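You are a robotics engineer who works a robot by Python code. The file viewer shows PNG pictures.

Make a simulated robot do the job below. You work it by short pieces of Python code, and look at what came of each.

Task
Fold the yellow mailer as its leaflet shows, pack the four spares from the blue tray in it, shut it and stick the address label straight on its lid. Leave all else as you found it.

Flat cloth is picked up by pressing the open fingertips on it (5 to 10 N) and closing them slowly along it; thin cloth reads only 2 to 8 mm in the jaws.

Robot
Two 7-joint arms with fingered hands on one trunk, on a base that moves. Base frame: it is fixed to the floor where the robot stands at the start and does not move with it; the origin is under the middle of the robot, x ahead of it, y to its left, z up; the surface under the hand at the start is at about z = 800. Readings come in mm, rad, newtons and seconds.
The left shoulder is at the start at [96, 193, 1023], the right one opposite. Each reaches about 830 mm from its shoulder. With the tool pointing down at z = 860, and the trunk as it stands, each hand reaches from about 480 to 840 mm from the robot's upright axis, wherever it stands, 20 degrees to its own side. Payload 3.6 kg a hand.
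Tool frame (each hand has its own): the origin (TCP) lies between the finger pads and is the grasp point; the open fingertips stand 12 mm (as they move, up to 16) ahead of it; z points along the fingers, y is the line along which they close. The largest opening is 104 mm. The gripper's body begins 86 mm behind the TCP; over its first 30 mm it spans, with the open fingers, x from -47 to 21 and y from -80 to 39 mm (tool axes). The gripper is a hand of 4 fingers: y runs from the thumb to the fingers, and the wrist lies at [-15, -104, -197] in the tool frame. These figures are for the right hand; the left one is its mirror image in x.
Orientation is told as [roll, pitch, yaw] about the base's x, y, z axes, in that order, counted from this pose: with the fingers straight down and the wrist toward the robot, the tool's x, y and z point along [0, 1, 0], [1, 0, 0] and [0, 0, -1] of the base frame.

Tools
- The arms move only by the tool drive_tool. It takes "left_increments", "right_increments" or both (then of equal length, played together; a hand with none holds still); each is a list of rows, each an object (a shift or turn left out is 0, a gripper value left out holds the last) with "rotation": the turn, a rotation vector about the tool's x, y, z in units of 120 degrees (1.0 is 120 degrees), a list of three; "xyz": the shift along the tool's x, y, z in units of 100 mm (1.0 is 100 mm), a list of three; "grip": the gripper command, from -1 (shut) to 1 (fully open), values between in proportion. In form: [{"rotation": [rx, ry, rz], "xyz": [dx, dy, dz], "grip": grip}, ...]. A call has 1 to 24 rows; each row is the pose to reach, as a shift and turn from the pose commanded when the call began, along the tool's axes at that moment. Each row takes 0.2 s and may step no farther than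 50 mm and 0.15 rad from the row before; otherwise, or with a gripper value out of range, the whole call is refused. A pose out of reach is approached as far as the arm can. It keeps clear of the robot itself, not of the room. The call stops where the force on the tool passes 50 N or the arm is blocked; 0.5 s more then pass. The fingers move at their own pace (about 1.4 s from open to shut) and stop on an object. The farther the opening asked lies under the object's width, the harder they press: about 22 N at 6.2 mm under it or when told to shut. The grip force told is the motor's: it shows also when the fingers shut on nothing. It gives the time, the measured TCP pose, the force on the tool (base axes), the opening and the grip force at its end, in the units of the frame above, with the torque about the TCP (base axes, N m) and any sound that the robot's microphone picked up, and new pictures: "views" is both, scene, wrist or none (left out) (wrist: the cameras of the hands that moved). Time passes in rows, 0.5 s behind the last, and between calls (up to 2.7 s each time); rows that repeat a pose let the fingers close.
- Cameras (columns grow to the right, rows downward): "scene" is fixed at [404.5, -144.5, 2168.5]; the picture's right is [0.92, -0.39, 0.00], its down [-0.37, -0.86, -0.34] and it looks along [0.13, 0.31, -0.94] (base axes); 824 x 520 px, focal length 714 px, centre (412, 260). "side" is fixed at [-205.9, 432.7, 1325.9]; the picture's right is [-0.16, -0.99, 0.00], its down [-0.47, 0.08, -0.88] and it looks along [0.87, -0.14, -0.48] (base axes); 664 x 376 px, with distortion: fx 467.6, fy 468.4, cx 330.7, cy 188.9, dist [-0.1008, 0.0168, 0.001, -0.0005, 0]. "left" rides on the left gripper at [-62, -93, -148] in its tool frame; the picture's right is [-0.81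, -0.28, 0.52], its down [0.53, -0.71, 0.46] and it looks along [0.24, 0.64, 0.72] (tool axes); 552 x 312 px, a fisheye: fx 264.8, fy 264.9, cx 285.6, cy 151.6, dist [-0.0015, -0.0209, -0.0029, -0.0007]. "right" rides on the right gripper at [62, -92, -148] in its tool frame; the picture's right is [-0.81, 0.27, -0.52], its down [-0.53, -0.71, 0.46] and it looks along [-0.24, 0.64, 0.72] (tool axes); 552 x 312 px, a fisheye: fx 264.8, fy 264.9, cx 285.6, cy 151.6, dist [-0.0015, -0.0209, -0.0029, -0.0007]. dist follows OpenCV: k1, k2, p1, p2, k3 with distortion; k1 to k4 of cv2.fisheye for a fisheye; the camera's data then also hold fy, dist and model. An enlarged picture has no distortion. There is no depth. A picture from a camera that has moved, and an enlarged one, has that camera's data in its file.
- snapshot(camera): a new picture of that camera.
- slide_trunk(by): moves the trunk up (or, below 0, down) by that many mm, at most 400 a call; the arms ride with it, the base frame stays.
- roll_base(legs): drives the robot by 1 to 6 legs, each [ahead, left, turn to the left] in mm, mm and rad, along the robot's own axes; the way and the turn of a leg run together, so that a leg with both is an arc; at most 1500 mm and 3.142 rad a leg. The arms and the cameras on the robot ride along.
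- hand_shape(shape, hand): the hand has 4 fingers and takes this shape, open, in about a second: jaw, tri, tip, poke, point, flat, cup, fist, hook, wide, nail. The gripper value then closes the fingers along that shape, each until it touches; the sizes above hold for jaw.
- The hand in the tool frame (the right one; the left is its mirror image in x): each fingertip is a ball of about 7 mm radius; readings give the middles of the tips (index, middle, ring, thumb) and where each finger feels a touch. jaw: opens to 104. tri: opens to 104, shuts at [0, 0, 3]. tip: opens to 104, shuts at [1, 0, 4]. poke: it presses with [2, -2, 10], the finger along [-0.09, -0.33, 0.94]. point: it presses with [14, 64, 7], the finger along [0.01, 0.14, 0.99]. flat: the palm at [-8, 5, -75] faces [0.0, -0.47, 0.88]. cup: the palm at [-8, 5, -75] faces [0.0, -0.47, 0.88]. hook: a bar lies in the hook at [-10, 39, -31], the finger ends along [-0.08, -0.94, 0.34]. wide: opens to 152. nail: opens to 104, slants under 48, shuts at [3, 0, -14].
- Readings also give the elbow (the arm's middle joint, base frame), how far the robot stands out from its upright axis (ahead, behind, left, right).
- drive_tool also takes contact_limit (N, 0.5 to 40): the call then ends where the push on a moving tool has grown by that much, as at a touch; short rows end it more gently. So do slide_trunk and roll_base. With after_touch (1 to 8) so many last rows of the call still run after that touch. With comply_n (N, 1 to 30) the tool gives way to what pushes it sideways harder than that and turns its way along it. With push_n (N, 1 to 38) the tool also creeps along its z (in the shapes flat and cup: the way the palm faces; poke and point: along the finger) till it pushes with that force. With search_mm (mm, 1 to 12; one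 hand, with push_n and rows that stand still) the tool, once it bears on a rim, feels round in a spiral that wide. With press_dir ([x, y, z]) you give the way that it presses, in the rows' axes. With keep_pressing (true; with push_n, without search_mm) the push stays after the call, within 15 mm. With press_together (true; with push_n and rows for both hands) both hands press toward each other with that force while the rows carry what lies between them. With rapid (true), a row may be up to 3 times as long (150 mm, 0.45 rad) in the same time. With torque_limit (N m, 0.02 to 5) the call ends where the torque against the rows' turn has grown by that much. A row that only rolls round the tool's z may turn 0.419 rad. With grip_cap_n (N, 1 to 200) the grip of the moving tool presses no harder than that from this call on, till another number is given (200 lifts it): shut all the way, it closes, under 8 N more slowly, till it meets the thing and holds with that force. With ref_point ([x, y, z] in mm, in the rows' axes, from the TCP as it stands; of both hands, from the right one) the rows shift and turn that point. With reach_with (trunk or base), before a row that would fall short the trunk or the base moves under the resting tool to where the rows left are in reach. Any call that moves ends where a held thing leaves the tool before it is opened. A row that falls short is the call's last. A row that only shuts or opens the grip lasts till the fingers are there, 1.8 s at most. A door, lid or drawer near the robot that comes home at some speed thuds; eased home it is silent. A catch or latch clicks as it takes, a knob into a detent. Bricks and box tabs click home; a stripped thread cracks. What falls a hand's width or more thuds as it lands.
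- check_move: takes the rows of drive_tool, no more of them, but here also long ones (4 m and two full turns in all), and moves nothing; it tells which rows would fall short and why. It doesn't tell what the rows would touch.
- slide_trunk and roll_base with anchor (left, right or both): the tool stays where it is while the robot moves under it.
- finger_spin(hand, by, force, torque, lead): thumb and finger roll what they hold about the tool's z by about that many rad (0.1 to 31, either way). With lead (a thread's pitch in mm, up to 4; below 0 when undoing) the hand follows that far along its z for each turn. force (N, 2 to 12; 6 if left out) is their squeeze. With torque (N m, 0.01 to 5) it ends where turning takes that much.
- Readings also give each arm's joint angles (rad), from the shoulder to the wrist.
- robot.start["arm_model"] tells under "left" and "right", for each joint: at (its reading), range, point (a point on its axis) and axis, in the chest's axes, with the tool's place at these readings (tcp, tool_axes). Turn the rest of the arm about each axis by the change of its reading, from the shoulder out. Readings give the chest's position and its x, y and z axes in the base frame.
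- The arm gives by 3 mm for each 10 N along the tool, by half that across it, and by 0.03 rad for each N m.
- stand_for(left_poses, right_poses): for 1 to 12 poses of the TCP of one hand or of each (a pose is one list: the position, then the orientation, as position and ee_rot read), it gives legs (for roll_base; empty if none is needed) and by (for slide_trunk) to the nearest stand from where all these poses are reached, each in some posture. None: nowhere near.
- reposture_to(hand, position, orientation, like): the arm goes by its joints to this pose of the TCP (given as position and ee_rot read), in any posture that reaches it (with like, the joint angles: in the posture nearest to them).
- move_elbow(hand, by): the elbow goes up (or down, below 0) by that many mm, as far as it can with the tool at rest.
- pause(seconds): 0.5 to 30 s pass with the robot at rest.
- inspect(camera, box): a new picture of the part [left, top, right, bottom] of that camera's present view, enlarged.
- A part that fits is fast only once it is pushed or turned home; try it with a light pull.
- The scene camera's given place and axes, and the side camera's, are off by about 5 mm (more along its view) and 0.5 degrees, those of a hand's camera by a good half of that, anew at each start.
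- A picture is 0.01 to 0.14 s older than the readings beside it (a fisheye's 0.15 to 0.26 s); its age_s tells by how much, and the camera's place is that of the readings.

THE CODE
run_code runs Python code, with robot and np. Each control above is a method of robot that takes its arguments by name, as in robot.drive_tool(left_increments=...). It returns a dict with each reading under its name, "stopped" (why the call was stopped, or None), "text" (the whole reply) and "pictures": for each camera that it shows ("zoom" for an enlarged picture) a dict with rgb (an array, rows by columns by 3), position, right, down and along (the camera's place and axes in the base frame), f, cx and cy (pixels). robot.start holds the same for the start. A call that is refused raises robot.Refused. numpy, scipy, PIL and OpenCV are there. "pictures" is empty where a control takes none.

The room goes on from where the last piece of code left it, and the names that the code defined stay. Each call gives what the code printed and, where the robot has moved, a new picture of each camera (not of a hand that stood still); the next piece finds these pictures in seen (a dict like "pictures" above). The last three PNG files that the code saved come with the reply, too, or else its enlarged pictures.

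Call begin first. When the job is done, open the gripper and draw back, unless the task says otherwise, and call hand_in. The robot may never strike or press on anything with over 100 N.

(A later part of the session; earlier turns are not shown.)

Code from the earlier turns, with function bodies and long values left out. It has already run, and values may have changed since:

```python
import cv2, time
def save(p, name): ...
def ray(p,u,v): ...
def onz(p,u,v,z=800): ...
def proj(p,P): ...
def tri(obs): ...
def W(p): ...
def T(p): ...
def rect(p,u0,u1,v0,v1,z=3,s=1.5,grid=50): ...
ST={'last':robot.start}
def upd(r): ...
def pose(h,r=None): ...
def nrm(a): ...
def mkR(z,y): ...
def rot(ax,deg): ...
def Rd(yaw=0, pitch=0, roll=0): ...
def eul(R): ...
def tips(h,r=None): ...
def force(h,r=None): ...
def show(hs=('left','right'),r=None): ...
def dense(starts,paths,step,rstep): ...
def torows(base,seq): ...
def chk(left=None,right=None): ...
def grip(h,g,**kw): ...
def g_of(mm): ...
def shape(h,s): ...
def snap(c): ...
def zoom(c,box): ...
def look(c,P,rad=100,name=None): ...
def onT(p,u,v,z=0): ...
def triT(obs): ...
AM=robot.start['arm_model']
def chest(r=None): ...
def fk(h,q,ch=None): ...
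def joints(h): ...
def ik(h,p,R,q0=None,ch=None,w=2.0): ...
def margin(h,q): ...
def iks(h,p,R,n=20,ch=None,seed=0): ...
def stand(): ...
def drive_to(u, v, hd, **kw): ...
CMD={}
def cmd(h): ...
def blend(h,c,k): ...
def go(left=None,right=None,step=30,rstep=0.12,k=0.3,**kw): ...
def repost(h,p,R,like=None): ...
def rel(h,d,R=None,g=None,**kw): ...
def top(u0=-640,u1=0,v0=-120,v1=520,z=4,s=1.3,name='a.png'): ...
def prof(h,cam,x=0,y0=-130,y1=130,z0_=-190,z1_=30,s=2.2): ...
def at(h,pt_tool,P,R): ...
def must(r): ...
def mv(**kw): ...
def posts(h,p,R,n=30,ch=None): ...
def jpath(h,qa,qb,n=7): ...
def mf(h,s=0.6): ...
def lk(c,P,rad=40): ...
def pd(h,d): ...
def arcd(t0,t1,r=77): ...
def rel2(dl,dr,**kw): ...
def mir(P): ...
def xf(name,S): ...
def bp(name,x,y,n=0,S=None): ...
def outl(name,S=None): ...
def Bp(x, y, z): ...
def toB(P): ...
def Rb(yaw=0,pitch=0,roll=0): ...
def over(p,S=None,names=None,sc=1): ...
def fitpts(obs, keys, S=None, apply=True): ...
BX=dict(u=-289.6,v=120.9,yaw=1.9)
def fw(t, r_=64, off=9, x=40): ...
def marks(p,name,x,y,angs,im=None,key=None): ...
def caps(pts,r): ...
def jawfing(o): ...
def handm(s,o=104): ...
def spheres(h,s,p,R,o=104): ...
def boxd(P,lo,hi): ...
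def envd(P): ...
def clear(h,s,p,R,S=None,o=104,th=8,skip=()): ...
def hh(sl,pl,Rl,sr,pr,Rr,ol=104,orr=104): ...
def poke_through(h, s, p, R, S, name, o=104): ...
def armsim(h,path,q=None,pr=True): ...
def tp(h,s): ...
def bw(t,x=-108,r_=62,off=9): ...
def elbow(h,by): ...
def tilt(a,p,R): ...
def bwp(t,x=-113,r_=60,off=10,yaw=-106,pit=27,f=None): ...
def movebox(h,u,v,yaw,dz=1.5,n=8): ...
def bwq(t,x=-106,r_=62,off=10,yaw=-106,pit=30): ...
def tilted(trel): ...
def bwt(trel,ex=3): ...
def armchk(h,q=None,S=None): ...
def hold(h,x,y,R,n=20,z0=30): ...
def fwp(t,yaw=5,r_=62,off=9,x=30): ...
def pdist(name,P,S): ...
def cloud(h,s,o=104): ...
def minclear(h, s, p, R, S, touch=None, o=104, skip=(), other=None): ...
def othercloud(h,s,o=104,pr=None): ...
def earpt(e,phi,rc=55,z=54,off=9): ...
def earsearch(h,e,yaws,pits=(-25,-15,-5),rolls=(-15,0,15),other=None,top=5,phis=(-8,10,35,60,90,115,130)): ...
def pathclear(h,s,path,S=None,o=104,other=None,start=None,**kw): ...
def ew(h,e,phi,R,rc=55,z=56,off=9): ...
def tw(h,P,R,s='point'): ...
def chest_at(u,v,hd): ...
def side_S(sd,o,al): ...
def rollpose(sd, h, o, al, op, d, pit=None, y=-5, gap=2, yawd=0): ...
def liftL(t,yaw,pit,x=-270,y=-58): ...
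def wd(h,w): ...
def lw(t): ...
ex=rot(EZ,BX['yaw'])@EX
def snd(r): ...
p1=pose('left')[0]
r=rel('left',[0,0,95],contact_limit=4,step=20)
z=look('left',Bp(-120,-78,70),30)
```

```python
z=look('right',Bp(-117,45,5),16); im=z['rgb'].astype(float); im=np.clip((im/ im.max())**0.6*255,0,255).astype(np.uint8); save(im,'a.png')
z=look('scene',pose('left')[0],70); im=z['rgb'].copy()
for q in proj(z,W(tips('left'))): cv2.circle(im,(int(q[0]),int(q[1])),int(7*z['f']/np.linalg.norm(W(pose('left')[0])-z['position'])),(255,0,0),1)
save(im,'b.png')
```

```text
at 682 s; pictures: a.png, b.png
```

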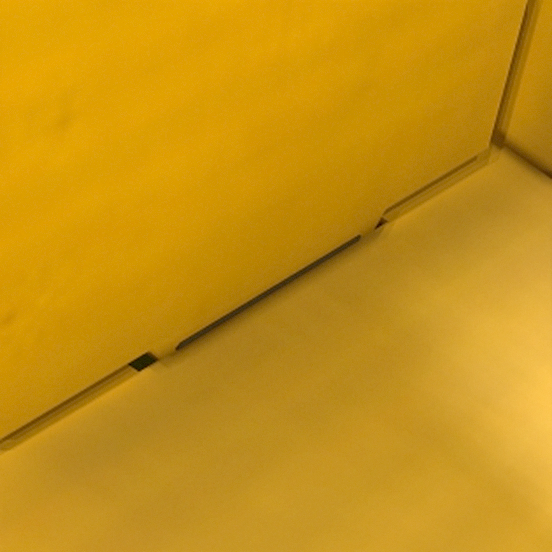

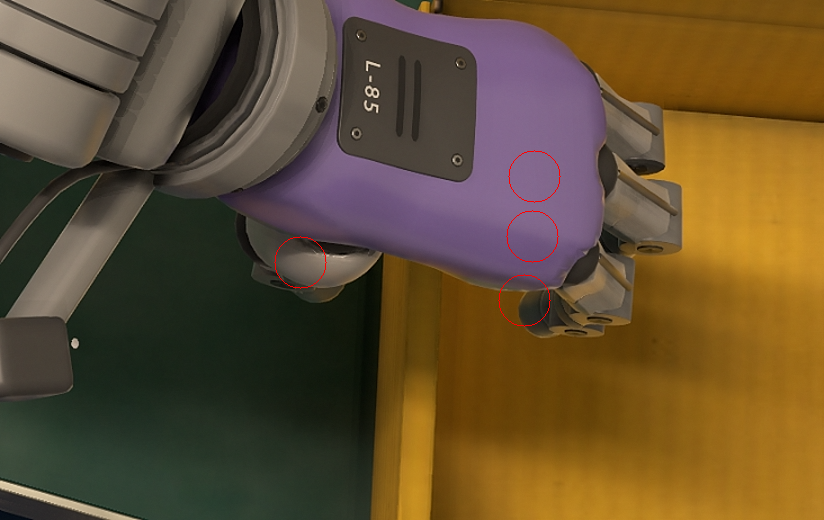

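```python
r=rel('left',[0,0,15]); r=shape('left','poke'); CMD.clear()
R=Rb(-90,5)
mv(left=(at('left',tp('left','poke'),Bp(-123,0,104),R),R))
print(toB(tips('left'))[0].round(1))
z=look('scene',Bp(-120,0,90),60); im=z['rgb'].copy()
for q in proj(z,W(tips('left')[:1])): cv2.circle(im,(int(q[0]),int(q[1])),int(7*z['f']/np.linalg.norm(W(pose('left')[0])-z['position'])),(255,0,0),1)
save(im,'b.png')
r=rel('left',[0,0,-25],step=2,contact_limit=3); show('left'); snd(r); print(toB(tips('left'))[0].round(1))
z=look('left',Bp(-120,0,85),40); save(z,'a.png')
```

```text
[-124.9   -2.2  105.1]
STOPPED: stopped in row 9 (left hand): the force on the tool changed by as much as was asked; the commanded pose now lies on the row's line, as far along as the tool got
L p [-396.38   69.26   93.7 ] z [0.09, 0.02, -1.0] y [0.98, 0.18, 0.09] F [-0.01 -0.14  1.4 ] open 0.0 gf 0.0 elb [-806.   75.  309.]
  > right_touch: [[4.5, 3.9, 10.8], -, -, -]
  > heard: click, click
   TXT ['heard: click, click', "stopped in row 9 (left hand): the force on the tool changed by as much as was asked; the commanded pose now lies on the row's line, as far along as the tool got"]
[-126.2    1.6   91. ]
at 687 s; pictures: scene, left, side, b.png, a.png
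```

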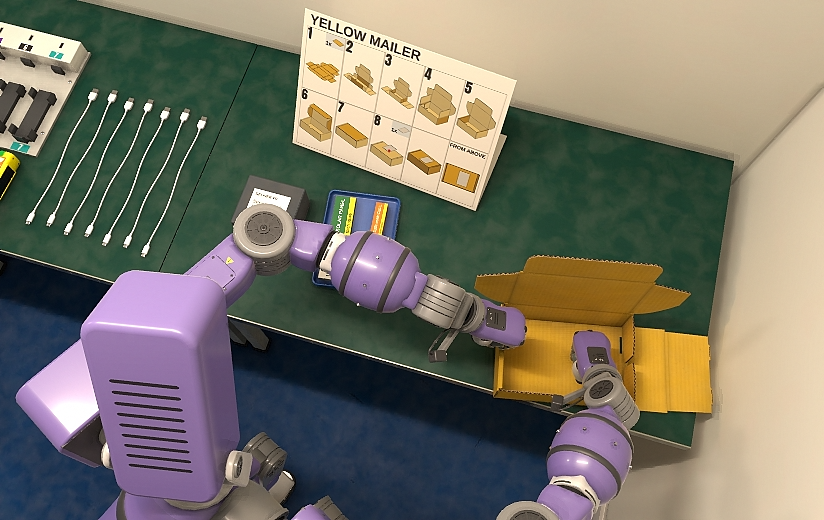

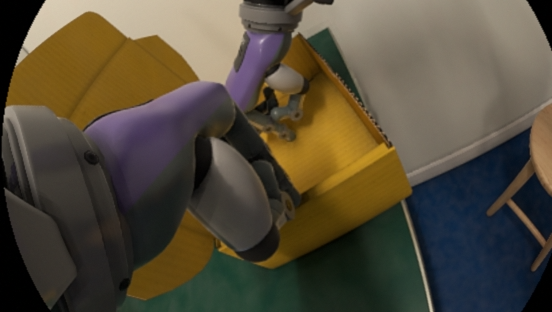

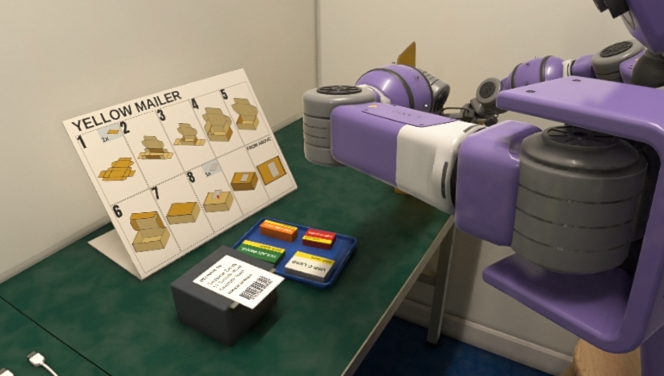

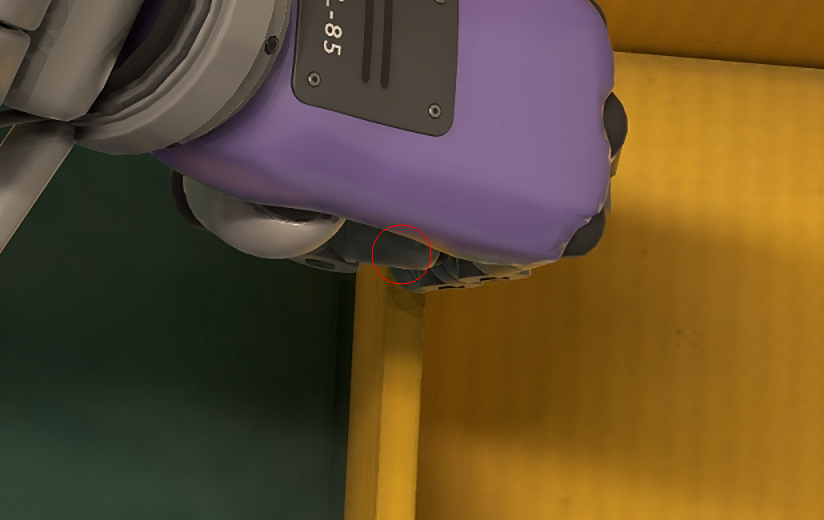

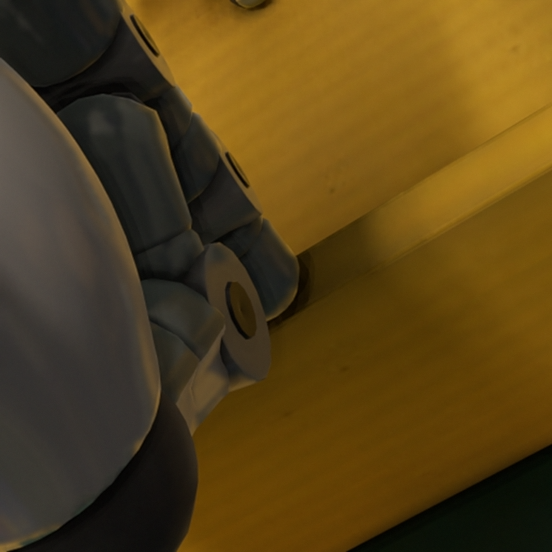

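```python
r=rel('left',[0.8,0,-6],step=1,contact_limit=7); show('left'); snd(r); print(toB(tips('left'))[0].round(1))
r=rel('left',[0,0,45]); show('left')
z=look('right',Bp(-117,45,5),16); im=z['rgb'].astype(float); im=np.clip((im/ im.max())**0.6*255,0,255).astype(np.uint8); save(im,'a.png')
zt=top(-640,60,-140,400,name='b.png')
```

```text
L p [-395.54   67.11   91.1 ] z [0.09, 0.02, -1.0] y [0.98, 0.19, 0.09] F [-1.45  1.78  5.4 ] open 0.0 gf 0.1 elb [-802.   75.  309.]
  > left_touch: [[-4.6, 2.1, 8.7], -, -, -]
  > right_touch: [[5.1, 4.5, 11.5], -, -, -]
[-128.9   -0.6   88.3]
L p [-394.07   67.53  132.6 ] z [0.09, 0.02, -1.0] y [0.98, 0.18, 0.09] F [-0.17 -0.27 -0.1 ] open 0.0 gf 0.0 elb [-805.   73.  326.]
  > right_touch: [[4.9, 6.3, 11.0], -, -, -]
at 690 s; pictures: scene, left, side, a.png, b.png
```

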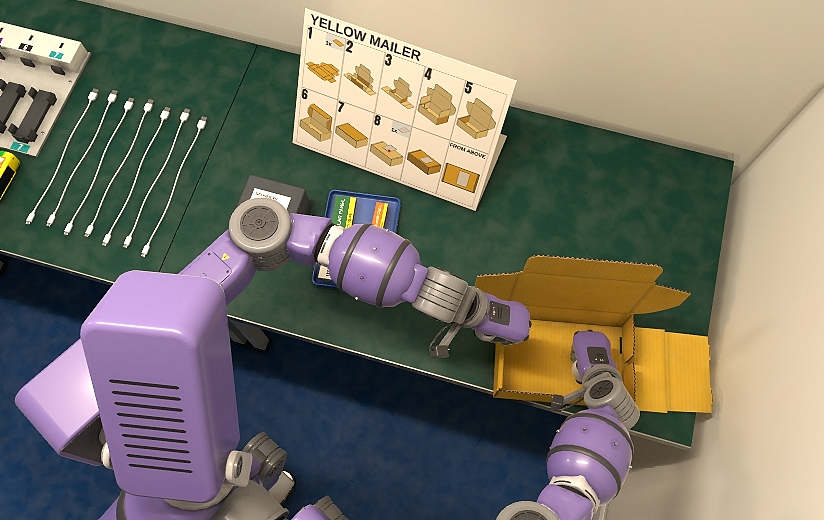

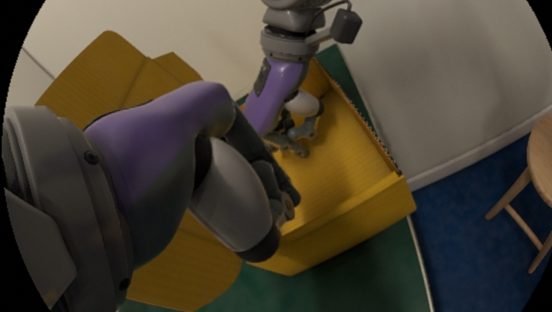

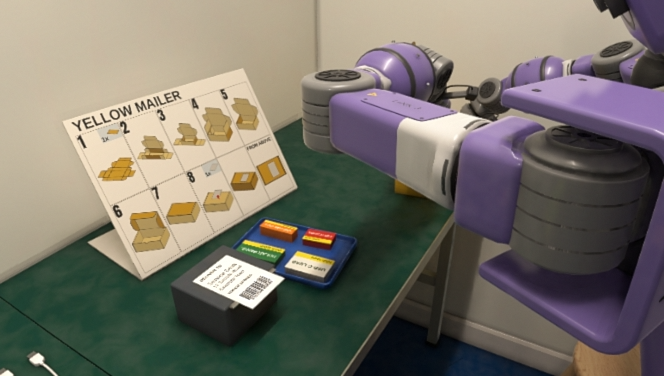

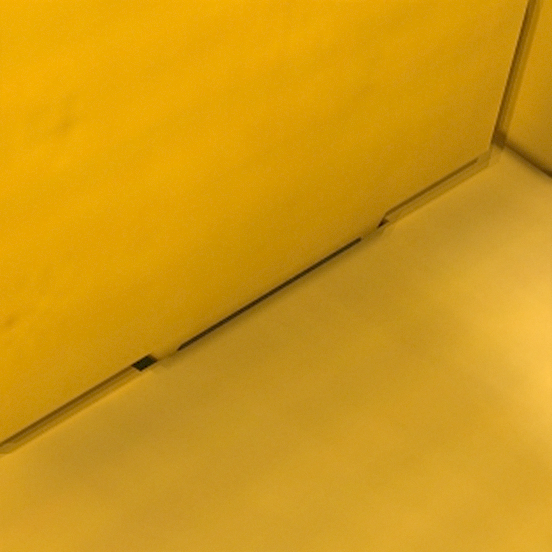

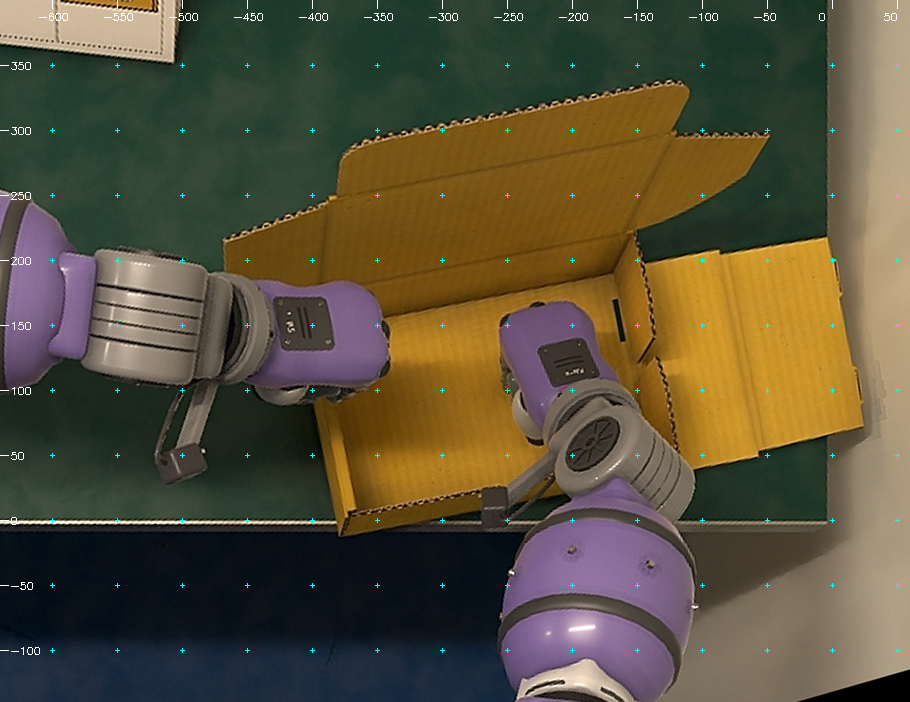

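```python
print(AM['right']['range'],AM['left']['range'])
print(tp('right','point'),tp('right','flat'),tp('right','poke'))
```

```text
[[-1.15192, 2.96706], [-0.40143, 2.56563], [-2.56563, 2.56563], [0.03491, 2.51327], [-2.86234, 2.86234], [-2.00713, 2.00713], [-3.00197, 3.00197]] [[-1.15192, 2.96706], [-0.40143, 2.56563], [-2.56563, 2.56563], [0.03491, 2.51327], [-2.86234, 2.86234], [-2.00713, 2.00713], [-3.00197, 3.00197]]
[14. 67. -1.] [-11. 105. -18.] [2. 3. 4.]
at 690 s; pictures: none, as the robot has not moved
```

```python
BX.update(oL=90,sL=90,iL=90,oR=0,sR=0,iR=0)
BX0=dict(BX)
fr=tp('right','flat')
def liftR(t,yaw,pit,x=265,y=-10,al=0): R=Rb(yaw,pit); return (at('right',fr,bp('iR',x,y,-9,side_S('R',t,al)),R),R)
SEQ=[(45,10,44,50),(60,12,72,50),(88,16,72,50),(90,45,72,50),(90,75,68,40),(90,105,58,15),(90,135,49,8),(90,165,28,8)]
def rpath(yawd=0):
    return [liftR(-8,90+yawd,25),liftR(30,90+yawd,25),liftR(60,90+yawd,25)]+[rollpose('R','right',o,al,op,52,pt,yawd=yawd if al<50 else 0)[:2] for o,al,op,pt in SEQ]
def track(h,path,ch=None,n=8):
    best=None
    for q in iks(h,path[0][0],path[0][1],n,ch):
        rg=np.array(AM[h]['range']); mid=rg.mean(1); ms=[]; es=[]; el=[]; qs=[]
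        for w in path:
            for it in range(2):
                m=margin(h,q); q0=q+0.4*np.sign(mid-q)*np.clip(0.6-m,0,1)
                q,e=ik(h,np.array(w[0]),w[1],q0,ch,w=1.0)
            ms.append(margin(h,q).min()); es.append(e); el.append(fk(h,q,ch)[2][3]); qs.append(q)
        sc=min(ms)-max(es)/10
        if best is None or sc>best[0]: best=(sc,min(ms),max(es),qs,el)
    return best
import time
for u,v,yaw in [(-290,140,-80),(-260,135,-100),(-230,130,-115),(-330,140,-70)]:
    BX.update(u=u,v=v,yaw=yaw); t0=time.time()
    P=rpath(); b=track('right',P,n=5)
    print(u,v,yaw,'R wd',[wd('right',w) for w in P], None if b is None else (round(b[1],2),round(b[2],1),b[3][0].round(1),b[3][-1].round(1),b[4][0].round(0),b[4][-1].round(0)))
    for yw in (0,25,50):
        R=Rb(yw,3); w=(at('left',tp('left','poke'),Bp(-40,0,10),R),R); print('   L',yw,wd('left',w),end='')
    print(time.time()-t0)
BX.update(BX0)
```

```text
-290 140 -80 R wd [488, 437, 411, 453, 448, 451, 463, 462, 465, 474, 473] (np.float64(0.48), np.float64(0.0), array([ 0. ,  1. ,  0.2,  1.4,  2.4, -0.8, -1.7]), array([ 1.1,  0.9, -0.6,  1.5,  1.4, -1. , -0.4]), array([-387., -560.,  183.]), array([-317., -379.,  195.]))
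   L 0 660   L 25 643   L 50 6514.031561613082886
-260 135 -100 R wd [378, 313, 294, 345, 346, 369, 392, 398, 417, 430, 427] (np.float64(0.19), np.float64(0.0), array([-0.2,  0.5,  0.4,  2. , -1.6,  0.5,  2.1]), array([ 0.9,  0.3,  0.2,  1.8, -2.6,  1.5,  2.8]), array([-526., -605.,  128.]), array([-449., -309.,   76.]))
   L 0 720   L 25 688   L 50 6772.1169517040252686
-230 130 -115 R wd [327, 252, 238, 294, 298, 335, 365, 375, 402, 418, 414] (np.float64(0.03), np.float64(9.9), array([-0.2,  0.9, -0.2,  2.2, -0.8, -0.5,  1.5]), array([ 1.1,  1. , -0.7,  1.8,  0.6, -1. ,  0.7]), array([-437., -603.,  178.]), array([-314., -387.,  201.]))
   L 0 774   L 25 733   L 50 7101.8743834495544434
-330 140 -70 R wd [529, 481, 451, 490, 482, 476, 483, 479, 474, 481, 482] (np.float64(0.48), np.float64(0.0), array([ 0.3,  0.9,  0.2,  1.2, -1. ,  1.2,  1.5]), array([ 1.1,  0.8, -0.4,  1.5, -1.7,  1.1,  2.5]), array([-382., -508.,  145.]), array([-329., -360.,  176.]))
   L 0 613   L 25 603   L 50 6202.198199510574341
at 690 s; pictures: none, as the robot has not moved
```

```python
CMD.clear()
r=rel('right',[0,0,125],step=20); show('right'); armchk('right')
(u0,v0),h0=stand(); print(stand())
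ch=chest_at(-755,-225,-33)
BX.update(u=-320,v=135,yaw=-72)
b=track('right',rpath(),ch,n=6); print(round(b[1],2),round(b[2],1)); 
for q,e in zip(b[3],b[4]): print(q.round(2),e.round(0))
for yw in (0,25):
    R=Rb(yw,3); print('L hold',yw); posts('left',at('left',tp('left','poke'),Bp(-40,0,10),R),R,8,ch)
path=[]
for t in np.linspace(0,1,5):
    BX.update(u=BX0['u']+t*(-320-BX0['u']),v=BX0['v']+t*(135-BX0['v']),yaw=11-83*t); path.append((Bp(35,-79,55),Rb(0,5)))
BX.update(BX0)
for h in ('right','left'):
    b=track(h,path,ch,n=6)
    if b: print(h,round(b[1],2),round(b[2],1)); [print(q.round(2),e.round(0)) for q,e in zip(b[3],b[4])]
```

```text
R p [-250.77   99.89  126.8 ] z [-0.01, 0.05, -1.0] y [-0.23, 0.97, 0.05] F [ 0.92  0.62 -0.1 ] open 0.0 gf 0.0 elb [-304. -274.  388.]
  arm right [-0.79  2.35  0.98  1.14  2.38 -0.7  -0.73] elb [-302. -274.  388.] {}
(array([-797.06, -365.53]), np.float64(-27.423321958662413))
0.43 0.0
[ 0.15  0.55  0.74  1.38 -1.41  1.58  1.46] [-442. -425.   97.]
[ 0.04  0.61  0.84  1.67 -1.3   1.56  1.74] [-439. -453.  119.]
[ 0.05  0.67  0.82  1.88 -1.28  1.46  1.97] [-424. -455.  129.]
[ 0.24  0.52  0.75  1.69 -1.06  1.48  1.81] [-435. -403.   87.]
[ 0.26  0.53  0.71  1.76 -1.08  1.41  1.86] [-433. -399.   86.]
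[ 0.36  0.51  0.56  1.87 -1.19  1.27  1.98] [-425. -372.   77.]
[ 0.4   0.48  0.47  1.86 -1.26  1.22  1.97] [-426. -356.   71.]
[ 0.43  0.55  0.38  1.91 -1.43  1.18  2.12] [-406. -357.   81.]
[ 0.62  0.72  0.15  2.   -1.78  1.34  2.53] [-349. -337.  116.]
[ 0.66  0.73  0.08  1.98 -1.87  1.4   2.57] [-344. -330.  118.]
[ 0.6   0.71  0.11  1.97 -1.88  1.38  2.51] [-353. -339.  112.]
L hold 0
   [ 1.82  0.16 -1.64  1.42  0.82 -0.88  0.82] marg 0.56 elb [-729.  208.  256.]
   [ 1.77  0.16 -1.57  1.42 -2.35  0.92 -2.37] marg 0.51 elb [-732.  205.  242.]
L hold 25
   [ 1.8   0.06 -1.64  1.42  0.61 -1.2   1.32] marg 0.46 elb [-703.  190.  250.]
   [ 1.81  0.06 -1.66  1.43 -2.52  1.2  -1.81] marg 0.34 elb [-703.  191.  253.]
right 0.03 0.0
[-0.67  1.79  0.8   1.81  2.03 -0.51 -0.68] [-252. -354.  357.]
[-0.74  1.71  0.88  2.13  0.99 -0.55  0.58] [-259. -375.  345.]
[-0.82  1.86  0.91  2.35  0.51 -0.96  1.43] [-246. -332.  350.]
[-0.88  2.21  0.95  2.4   0.56 -1.43  2.01] [-242. -224.  361.]
[-0.96  2.54  1.1   2.24  0.85 -1.73  2.4 ] [-273. -124.  353.]
at 692 s; pictures: scene, right, side
```

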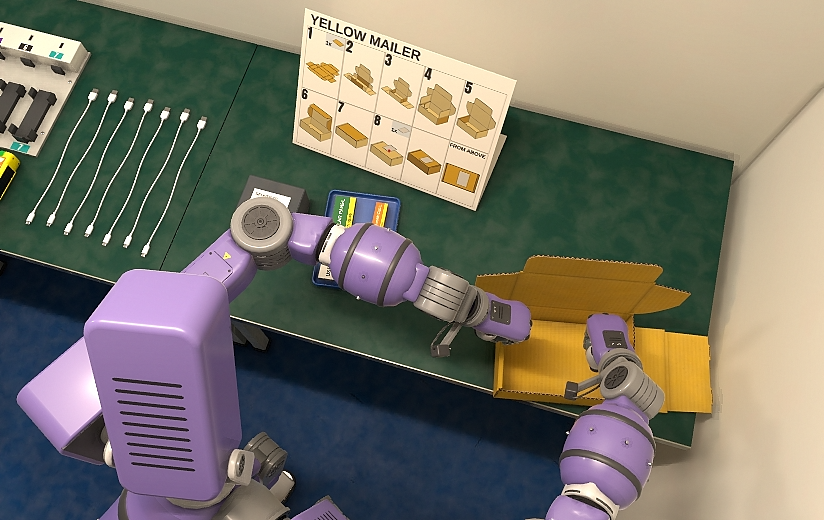

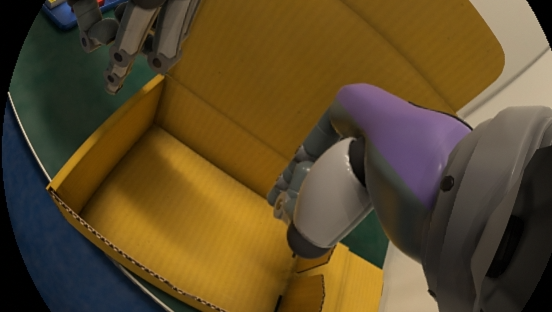

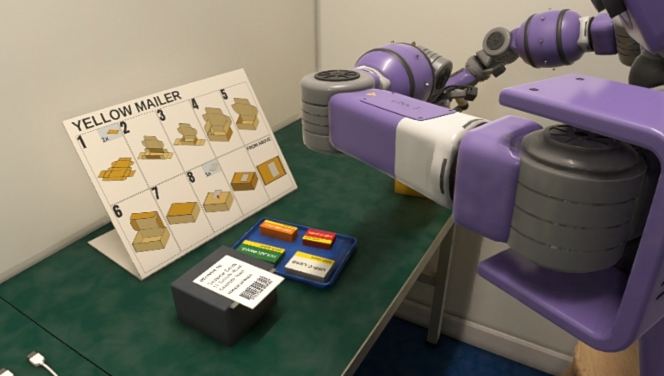

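```python
p,R=pose('right')
mv(right=[(p+[0,-60,40],R),(np.array([-215,-140,190]),Rd(5,10))]); show('right'); armchk('right')
p,R=pose('left'); mv(left=(p+[-60,-120,50],R)); show('left'); armchk('left')
P=np.array([-230,-230,170.]); R=Rd(15,25); print(wd('right',(P,R)))
qs=posts('right',P,R,14)
```

```text
R p [-215.84 -141.19  184.2 ] z [-0.01, 0.16, -0.99] y [-0.09, 0.98, 0.16] F [-1.18 -0.45  0.1 ] open 0.0 gf 0.0 elb [-316. -528.  305.]
  arm right [-0.1   1.41  0.81  1.81  1.85 -1.04 -0.51] elb [-316. -530.  307.] {}
L p [-453.15  -55.75  183.6 ] z [0.09, 0.02, -1.0] y [0.98, 0.18, 0.09] F [ 0.36  0.03 -0.1 ] open 0.0 gf 0.1 elb [-824.   85.  367.]
  arm left [ 2.16  0.21 -1.55  1.94  1.06 -1.1   0.96] elb [-825.   84.  366.] {}
425
   [-0.23  1.05  1.03  1.77 -1.    1.23  2.11] marg 0.74 elb [-377. -588.  237.]
   [-0.08  1.01  0.99  1.77  2.06 -1.31 -0.98] marg 0.70 elb [-379. -576.  215.]
   [ 1.32  1.99 -1.24  1.77 -0.05  0.85  1.39] marg 0.58 elb [-360. -582.  422.]
   [ 0.51  2.21 -0.94  1.77 -2.47 -1.   -2.33] marg 0.35 elb [-349. -491.  511.]
   [ 2.76  0.48  2.05  1.77 -1.69 -1.76 -2.74] marg 0.21 elb [-345. -272.  498.]
at 697 s; pictures: scene, right, left, side
```

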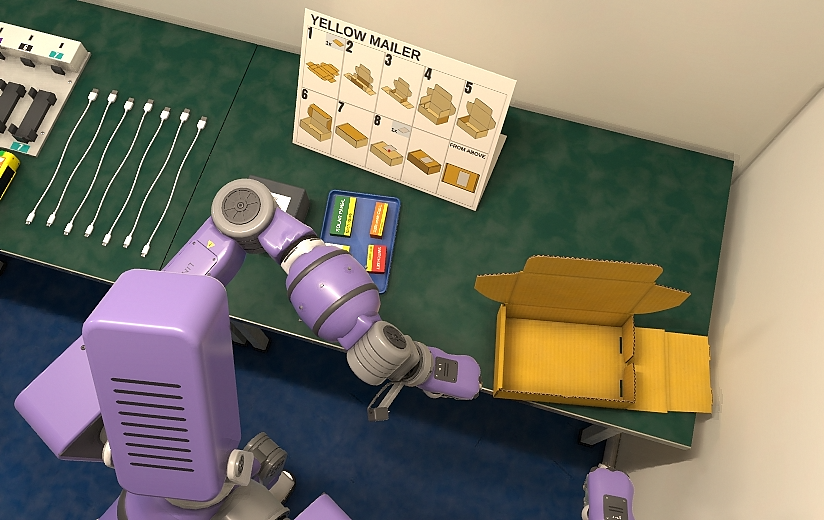

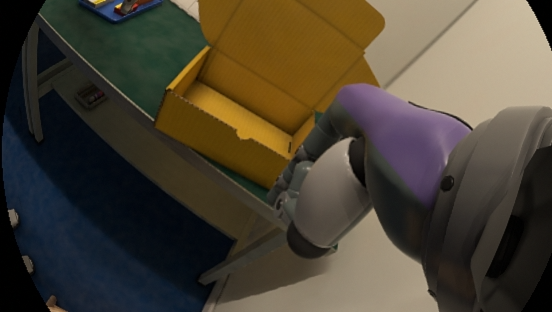

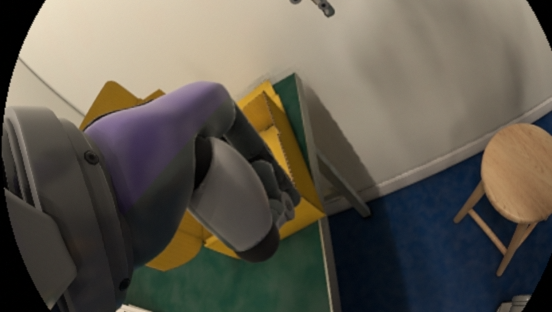

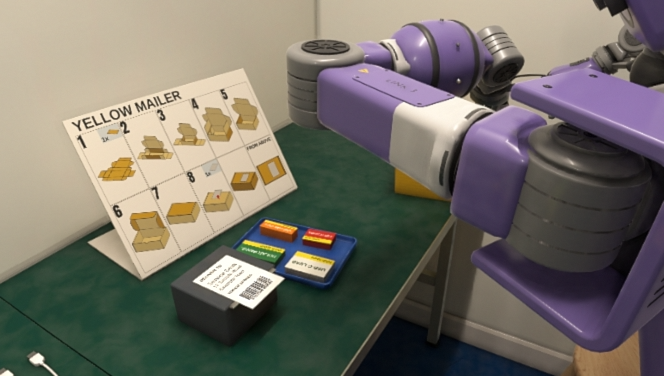

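```python
p,R=pose('left')
mv(right=(np.array([-260,-250,185.]),Rd(15,22)),left=(p+[-25,-45,0],R)); armchk('right'); armchk('left')
r=drive_to(-755,-225,-33); CMD.clear(); show(); print(stand()); snd(r)
zt=top(-640,60,-200,400,name='b.png')
save(over(zt),'a.png')
```

```text
arm right [-0.13  0.94  1.12  1.93  2.   -1.39 -0.86] elb [-394. -588.  203.] {}
  arm left [ 2.2   0.19 -1.54  2.11  1.02 -1.2   1.14] elb [-817.   82.  371.] {}
L p [-410.45    3.6   185.  ] z [0.09, 0.01, -1.0] y [0.99, 0.08, 0.09] F [ 0.11  0.34 -1.4 ] open 0.0 gf 0.1 elb [-729.  220.  370.]
R p [-208.72 -167.    179.8 ] z [-0.06, 0.36, -0.93] y [-0.15, 0.92, 0.37] F [0.75 0.35 0.7 ] open 0.0 gf 0.0 elb [-380. -488.  201.]
(array([-757.11, -227.65]), np.float64(-33.55397036656222))
at 700 s; pictures: scene, right, left, side, b.png, a.png
```

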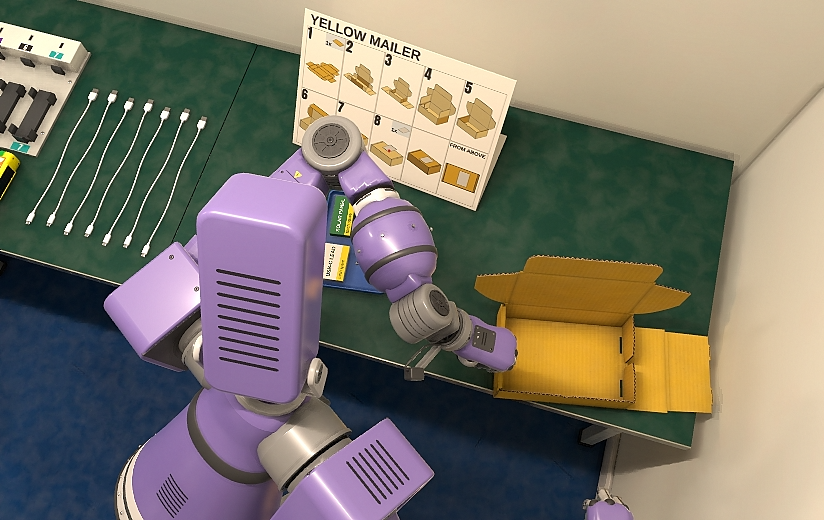

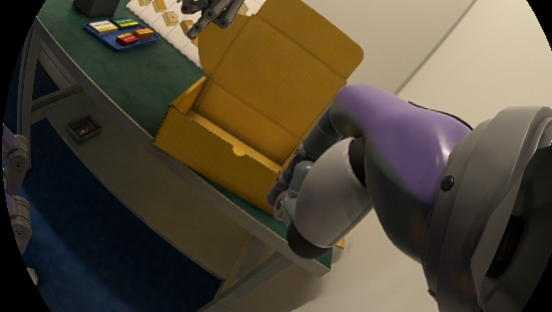

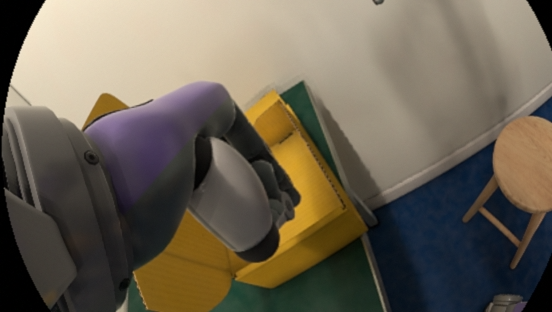

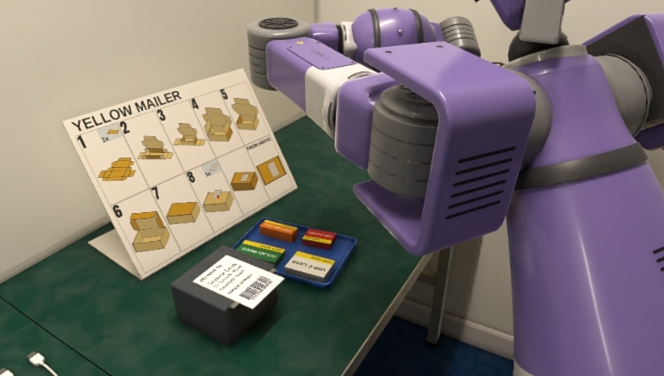

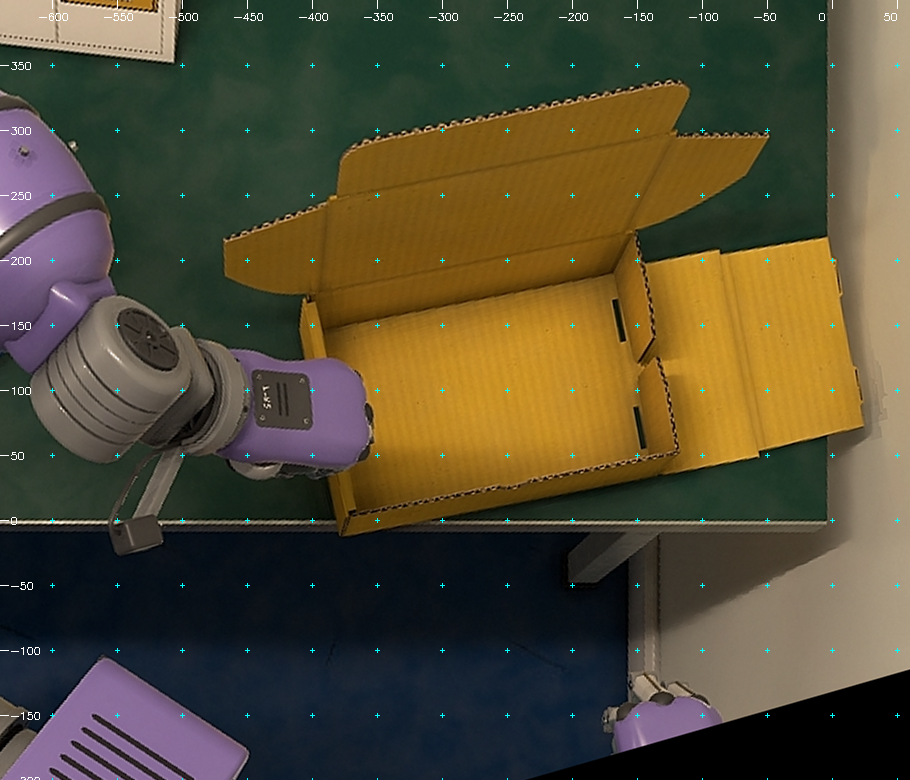

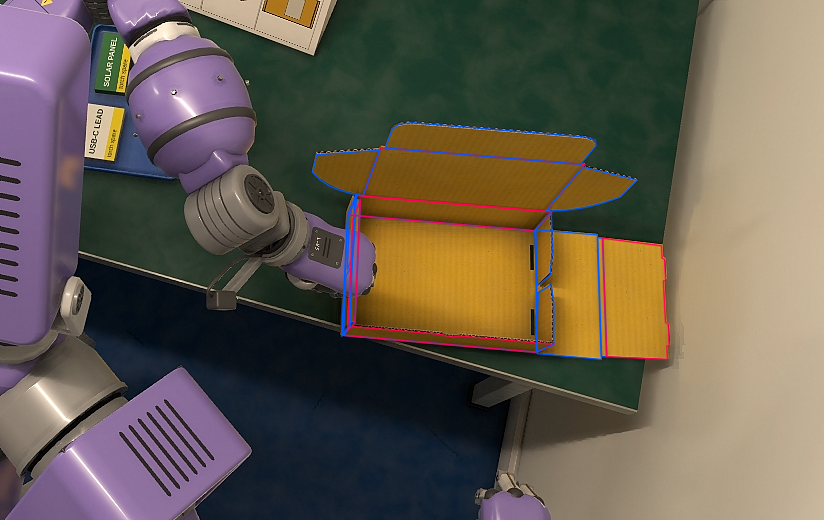

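```python
def boxpath(x,y,z,R_b,goals,n=4):
    out=[]; S0_=dict(BX); cur=(BX['u'],BX['v'],BX['yaw'])
    for g in goals:
        for t in np.linspace(0,1,n+1)[(1 if out else 0):]:
            BX.update(zip(('u','v','yaw'),[a+(b-a)*t for a,b in zip(cur,g)])); out.append((Bp(x,y,z),Rb(*R_b)))
        cur=g
    BX.update(S0_); return out
for x,rb in ((-55,(0,0,0)),(-55,(0,-8,0)),(-40,(0,0,-12)),(-40,(0,0,12))):
    P=boxpath(x,-79,55,rb,[(-330,135,-72)]); print(x,rb,[wd('left',w) for w in P])
P=boxpath(-120,-5,55,(-90,5),[(-320,135,-19)]); print([wd('left',w) for w in P]); armsim('left',P)
```

```text
-55 (0, 0, 0) [578, 496, 432, 400, 411]
-55 (0, -8, 0) [569, 499, 447, 424, 436]
-40 (0, 0, -12) [555, 473, 414, 394, 418]
-40 (0, 0, 12) [632, 552, 477, 424, 404]
[393, 393, 402, 419, 442]
   e0 [ 1.95  0.22 -1.74  1.92  0.69 -1.05  1.16] m0.59 elb [-739.  223.  288.] {}
   e0 [ 1.99  0.33 -1.77  1.92  0.8  -0.87  0.96] m0.60 elb [-770.  238.  301.] {}
   e0 [ 2.04  0.41 -1.82  1.88  0.98 -0.69  0.69] m0.64 elb [-794.  247.  316.] {}
   e0 [ 2.06  0.47 -1.84  1.8   1.28 -0.59  0.28] m0.71 elb [-812.  252.  321.] {}
   e0 [ 1.99  0.52 -1.74  1.69  1.59 -0.64 -0.2 ] m0.82 elb [-826.  253.  305.] {}
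at 700 s; pictures: none, as the robot has not moved
```

```python
shape('left','jaw'); grip('left',g_of(44)); CMD.clear()
R=Rb(0,0,-3)
path=[(Bp(-62,-79,135),R)]
print(pathclear('left','jaw',path,o=44)); armsim('left',path+[(Bp(-62,-79,55),R)])
mv(left=path); show('left'); armchk('left')
r=go(left=(Bp(-62,-79,58),R),step=15,contact_limit=3); show('left'); armchk('left')
z=look('scene',Bp(-62,-79,70),90); save(z,'a.png')
```

```text
(49.1, 'ring', 'iL', 21, 22)
   e41 [ 2.09 -0.37 -1.57  1.36  1.1  -1.9   2.42] m0.03 elb [-603.  102.  337.] {}
   e41 [ 1.79 -0.37 -1.57  1.33  0.77 -1.91  2.36] m0.03 elb [-610.   91.  254.] {}
STOPPED: out of reach
L p [-339.68   -0.89  146.2 ] z [0.06, 0.01, -1.0] y [0.18, 0.98, 0.02] F [-0.13  0.15 -0.6 ] open 44.8 gf 0.1 elb [-596.   93.  341.]
R p [-208.55 -167.38  179.8 ] z [-0.06, 0.36, -0.93] y [-0.15, 0.92, 0.37] F [-0.15 -0.77 -0.3 ] open 0.0 gf 0.0 elb [-380. -488.  201.]
  > left hand out of reach, approached as far as the arm can: row 13 (row 13: joint 2 at its end (1 is at the shoulder); short by 9.0 mm and 0.157 rad)
Traceback (most recent call last):
  File "code137", line 5, in <module>
    mv(left=path); show('left'); armchk('left')
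    ~~^^^^^^^^^^^
  File "code20", line 6, in mv
    def mv(**kw): return must(go(**kw))
                         ~~~~^^^^^^^^^^
  File "code20", line 4, in must
    if r['stopped']: show(r=r); raise SystemExit('halt: '+str(r['stopped']))
                                ^^^^^^^^^^^^^^^^^^^^^^^^^^^^^^^^^^^^^^^^^^^^
SystemExit: halt: out of reach
at 705 s; pictures: scene, left, side
```

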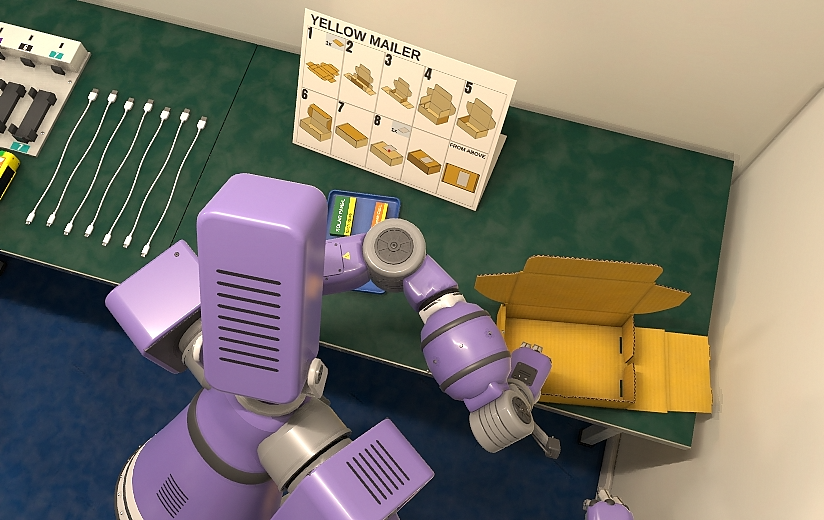

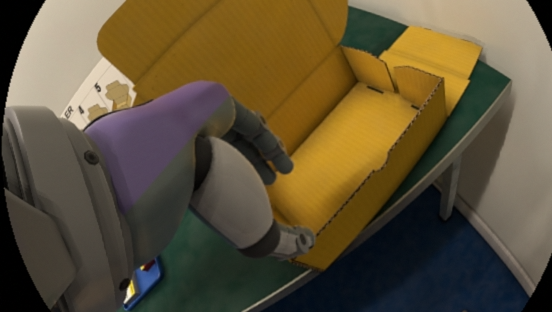

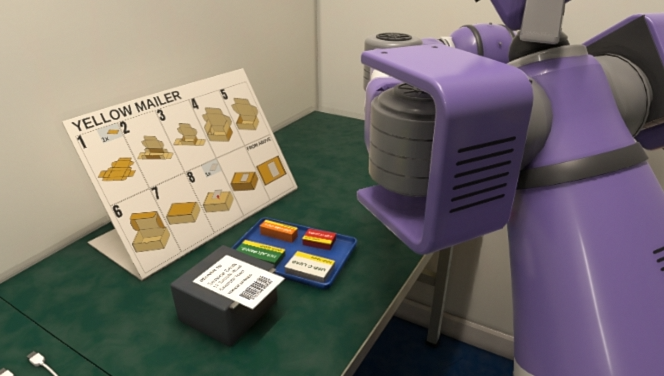

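```python
CMD.clear(); R=Rb(-90,5)
P=boxpath(-122,-10,55,(-90,5),[(-325,135,-27)]); 
path=[(Bp(-122,-10,140),R)]
print(pathclear('left','jaw',path,o=44)); armsim('left',path+P)
mv(left=path); armchk('left')
r=go(left=P[0],step=15,contact_limit=3); show('left'); armchk('left')
z=look('scene',Bp(-120,-10,70),90); save(z,'a.png')
```

```text
(48.5, 'thumb', 'sL', 7, 15)
   e0 [ 2.14  0.22 -1.65  1.98  0.92 -1.12  1.14] m0.53 elb [-737.  227.  350.] {}
   e0 [ 1.97  0.21 -1.76  1.93  0.69 -1.05  1.19] m0.58 elb [-736.  223.  294.] {}
   e0 [ 2.02  0.34 -1.81  1.92  0.82 -0.82  0.94] m0.59 elb [-772.  240.  310.] {}
   e0 [ 2.09  0.42 -1.87  1.86  1.09 -0.61  0.57] m0.65 elb [-797.  249.  328.] {}
   e0 [ 2.03  0.49 -1.79  1.75  1.49 -0.6  -0.03] m0.77 elb [-818.  253.  314.] {}
   e0 [ 1.93  0.51 -1.64  1.59  1.78 -0.75 -0.54] m0.91 elb [-825.  251.  290.] {}
  arm left [ 2.12  0.23 -1.64  1.98  0.91 -1.11  1.13] elb [-737.  225.  346.] {}
L p [-386.72   55.2    54.8 ] z [0.09, 0.02, -1.0] y [0.98, 0.19, 0.09] F [ 0.47 -0.26  0.3 ] open 44.8 gf 0.1 elb [-735.  221.  296.]
  arm left [ 1.97  0.21 -1.77  1.93  0.68 -1.04  1.2 ] elb [-734.  220.  295.] {}
at 712 s; pictures: scene, left, side, a.png
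```

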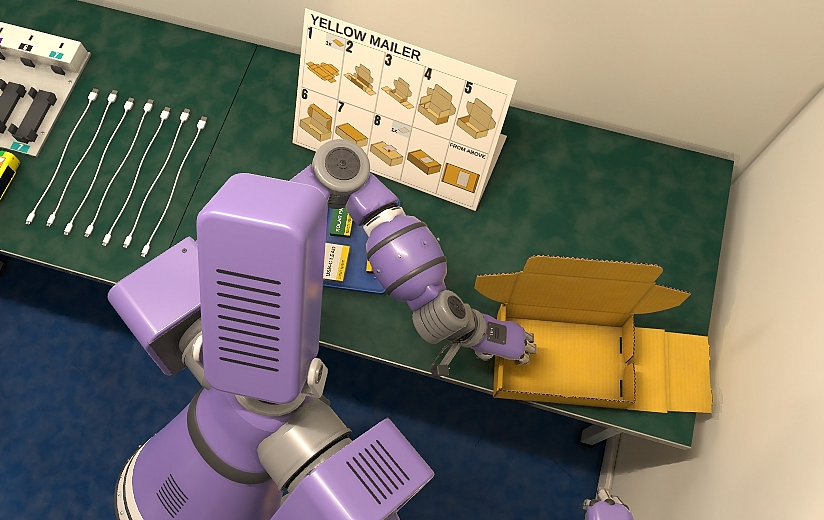

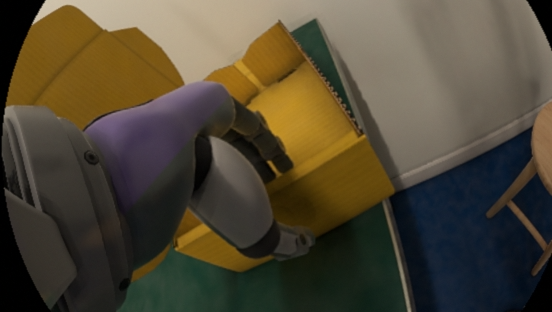

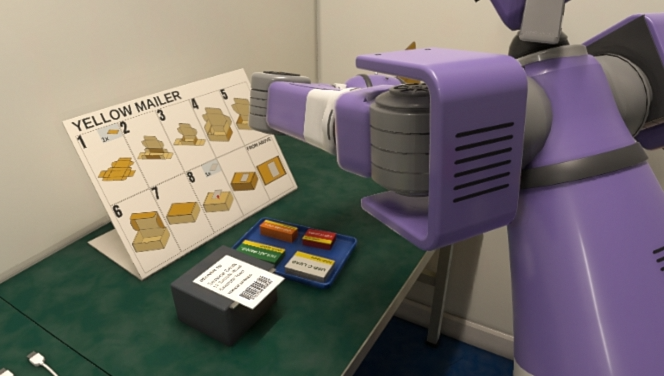

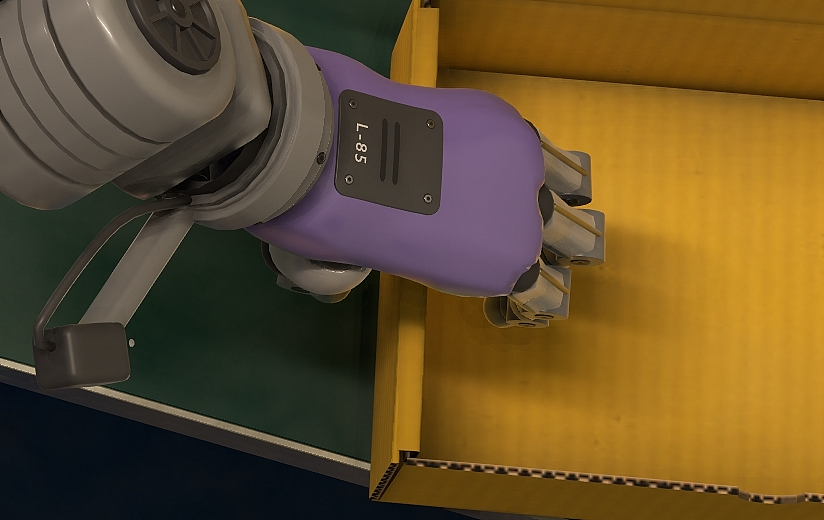

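```python
grip('left',-1); r=grip('left',-1); show('left'); CMD.clear()
r=movebox('left',-325,135,-27,dz=1.0); show('left'); snd(r); armchk('left')
zt=top(-640,60,-200,400,name='b.png')
save(over(zt),'a.png')
```

```text
L p [-386.69   54.84   54.7 ] z [0.09, 0.02, -1.0] y [0.98, 0.19, 0.09] F [-0.2   0.09  0.3 ] open 2.0 gf 22.8 elb [-736.  220.  296.]
  > left_touch: [[-8.5, 0.9, 2.9], [10.4, 0.8, 3.8], [28.0, 0.0, -1.5], [-0.9, -9.3, 2.6]]
L p [-439.42  180.88   55.6 ] z [0.08, -0.05, -1.0] y [0.89, -0.45, 0.09] F [-0.96 -0.4  -1.3 ] open 1.2 gf 22.1 elb [-822.  252.  313.]
  > left_touch: [[-5.0, 2.2, 2.3], [10.7, 0.1, 4.3], [27.7, -1.4, -1.0], [2.4, -7.9, 3.2]]
  arm left [ 2.01  0.5  -1.77  1.58  1.9  -0.67 -0.6 ] elb [-820.  251.  313.] {}
at 721 s; pictures: scene, left, side, b.png, a.png
```

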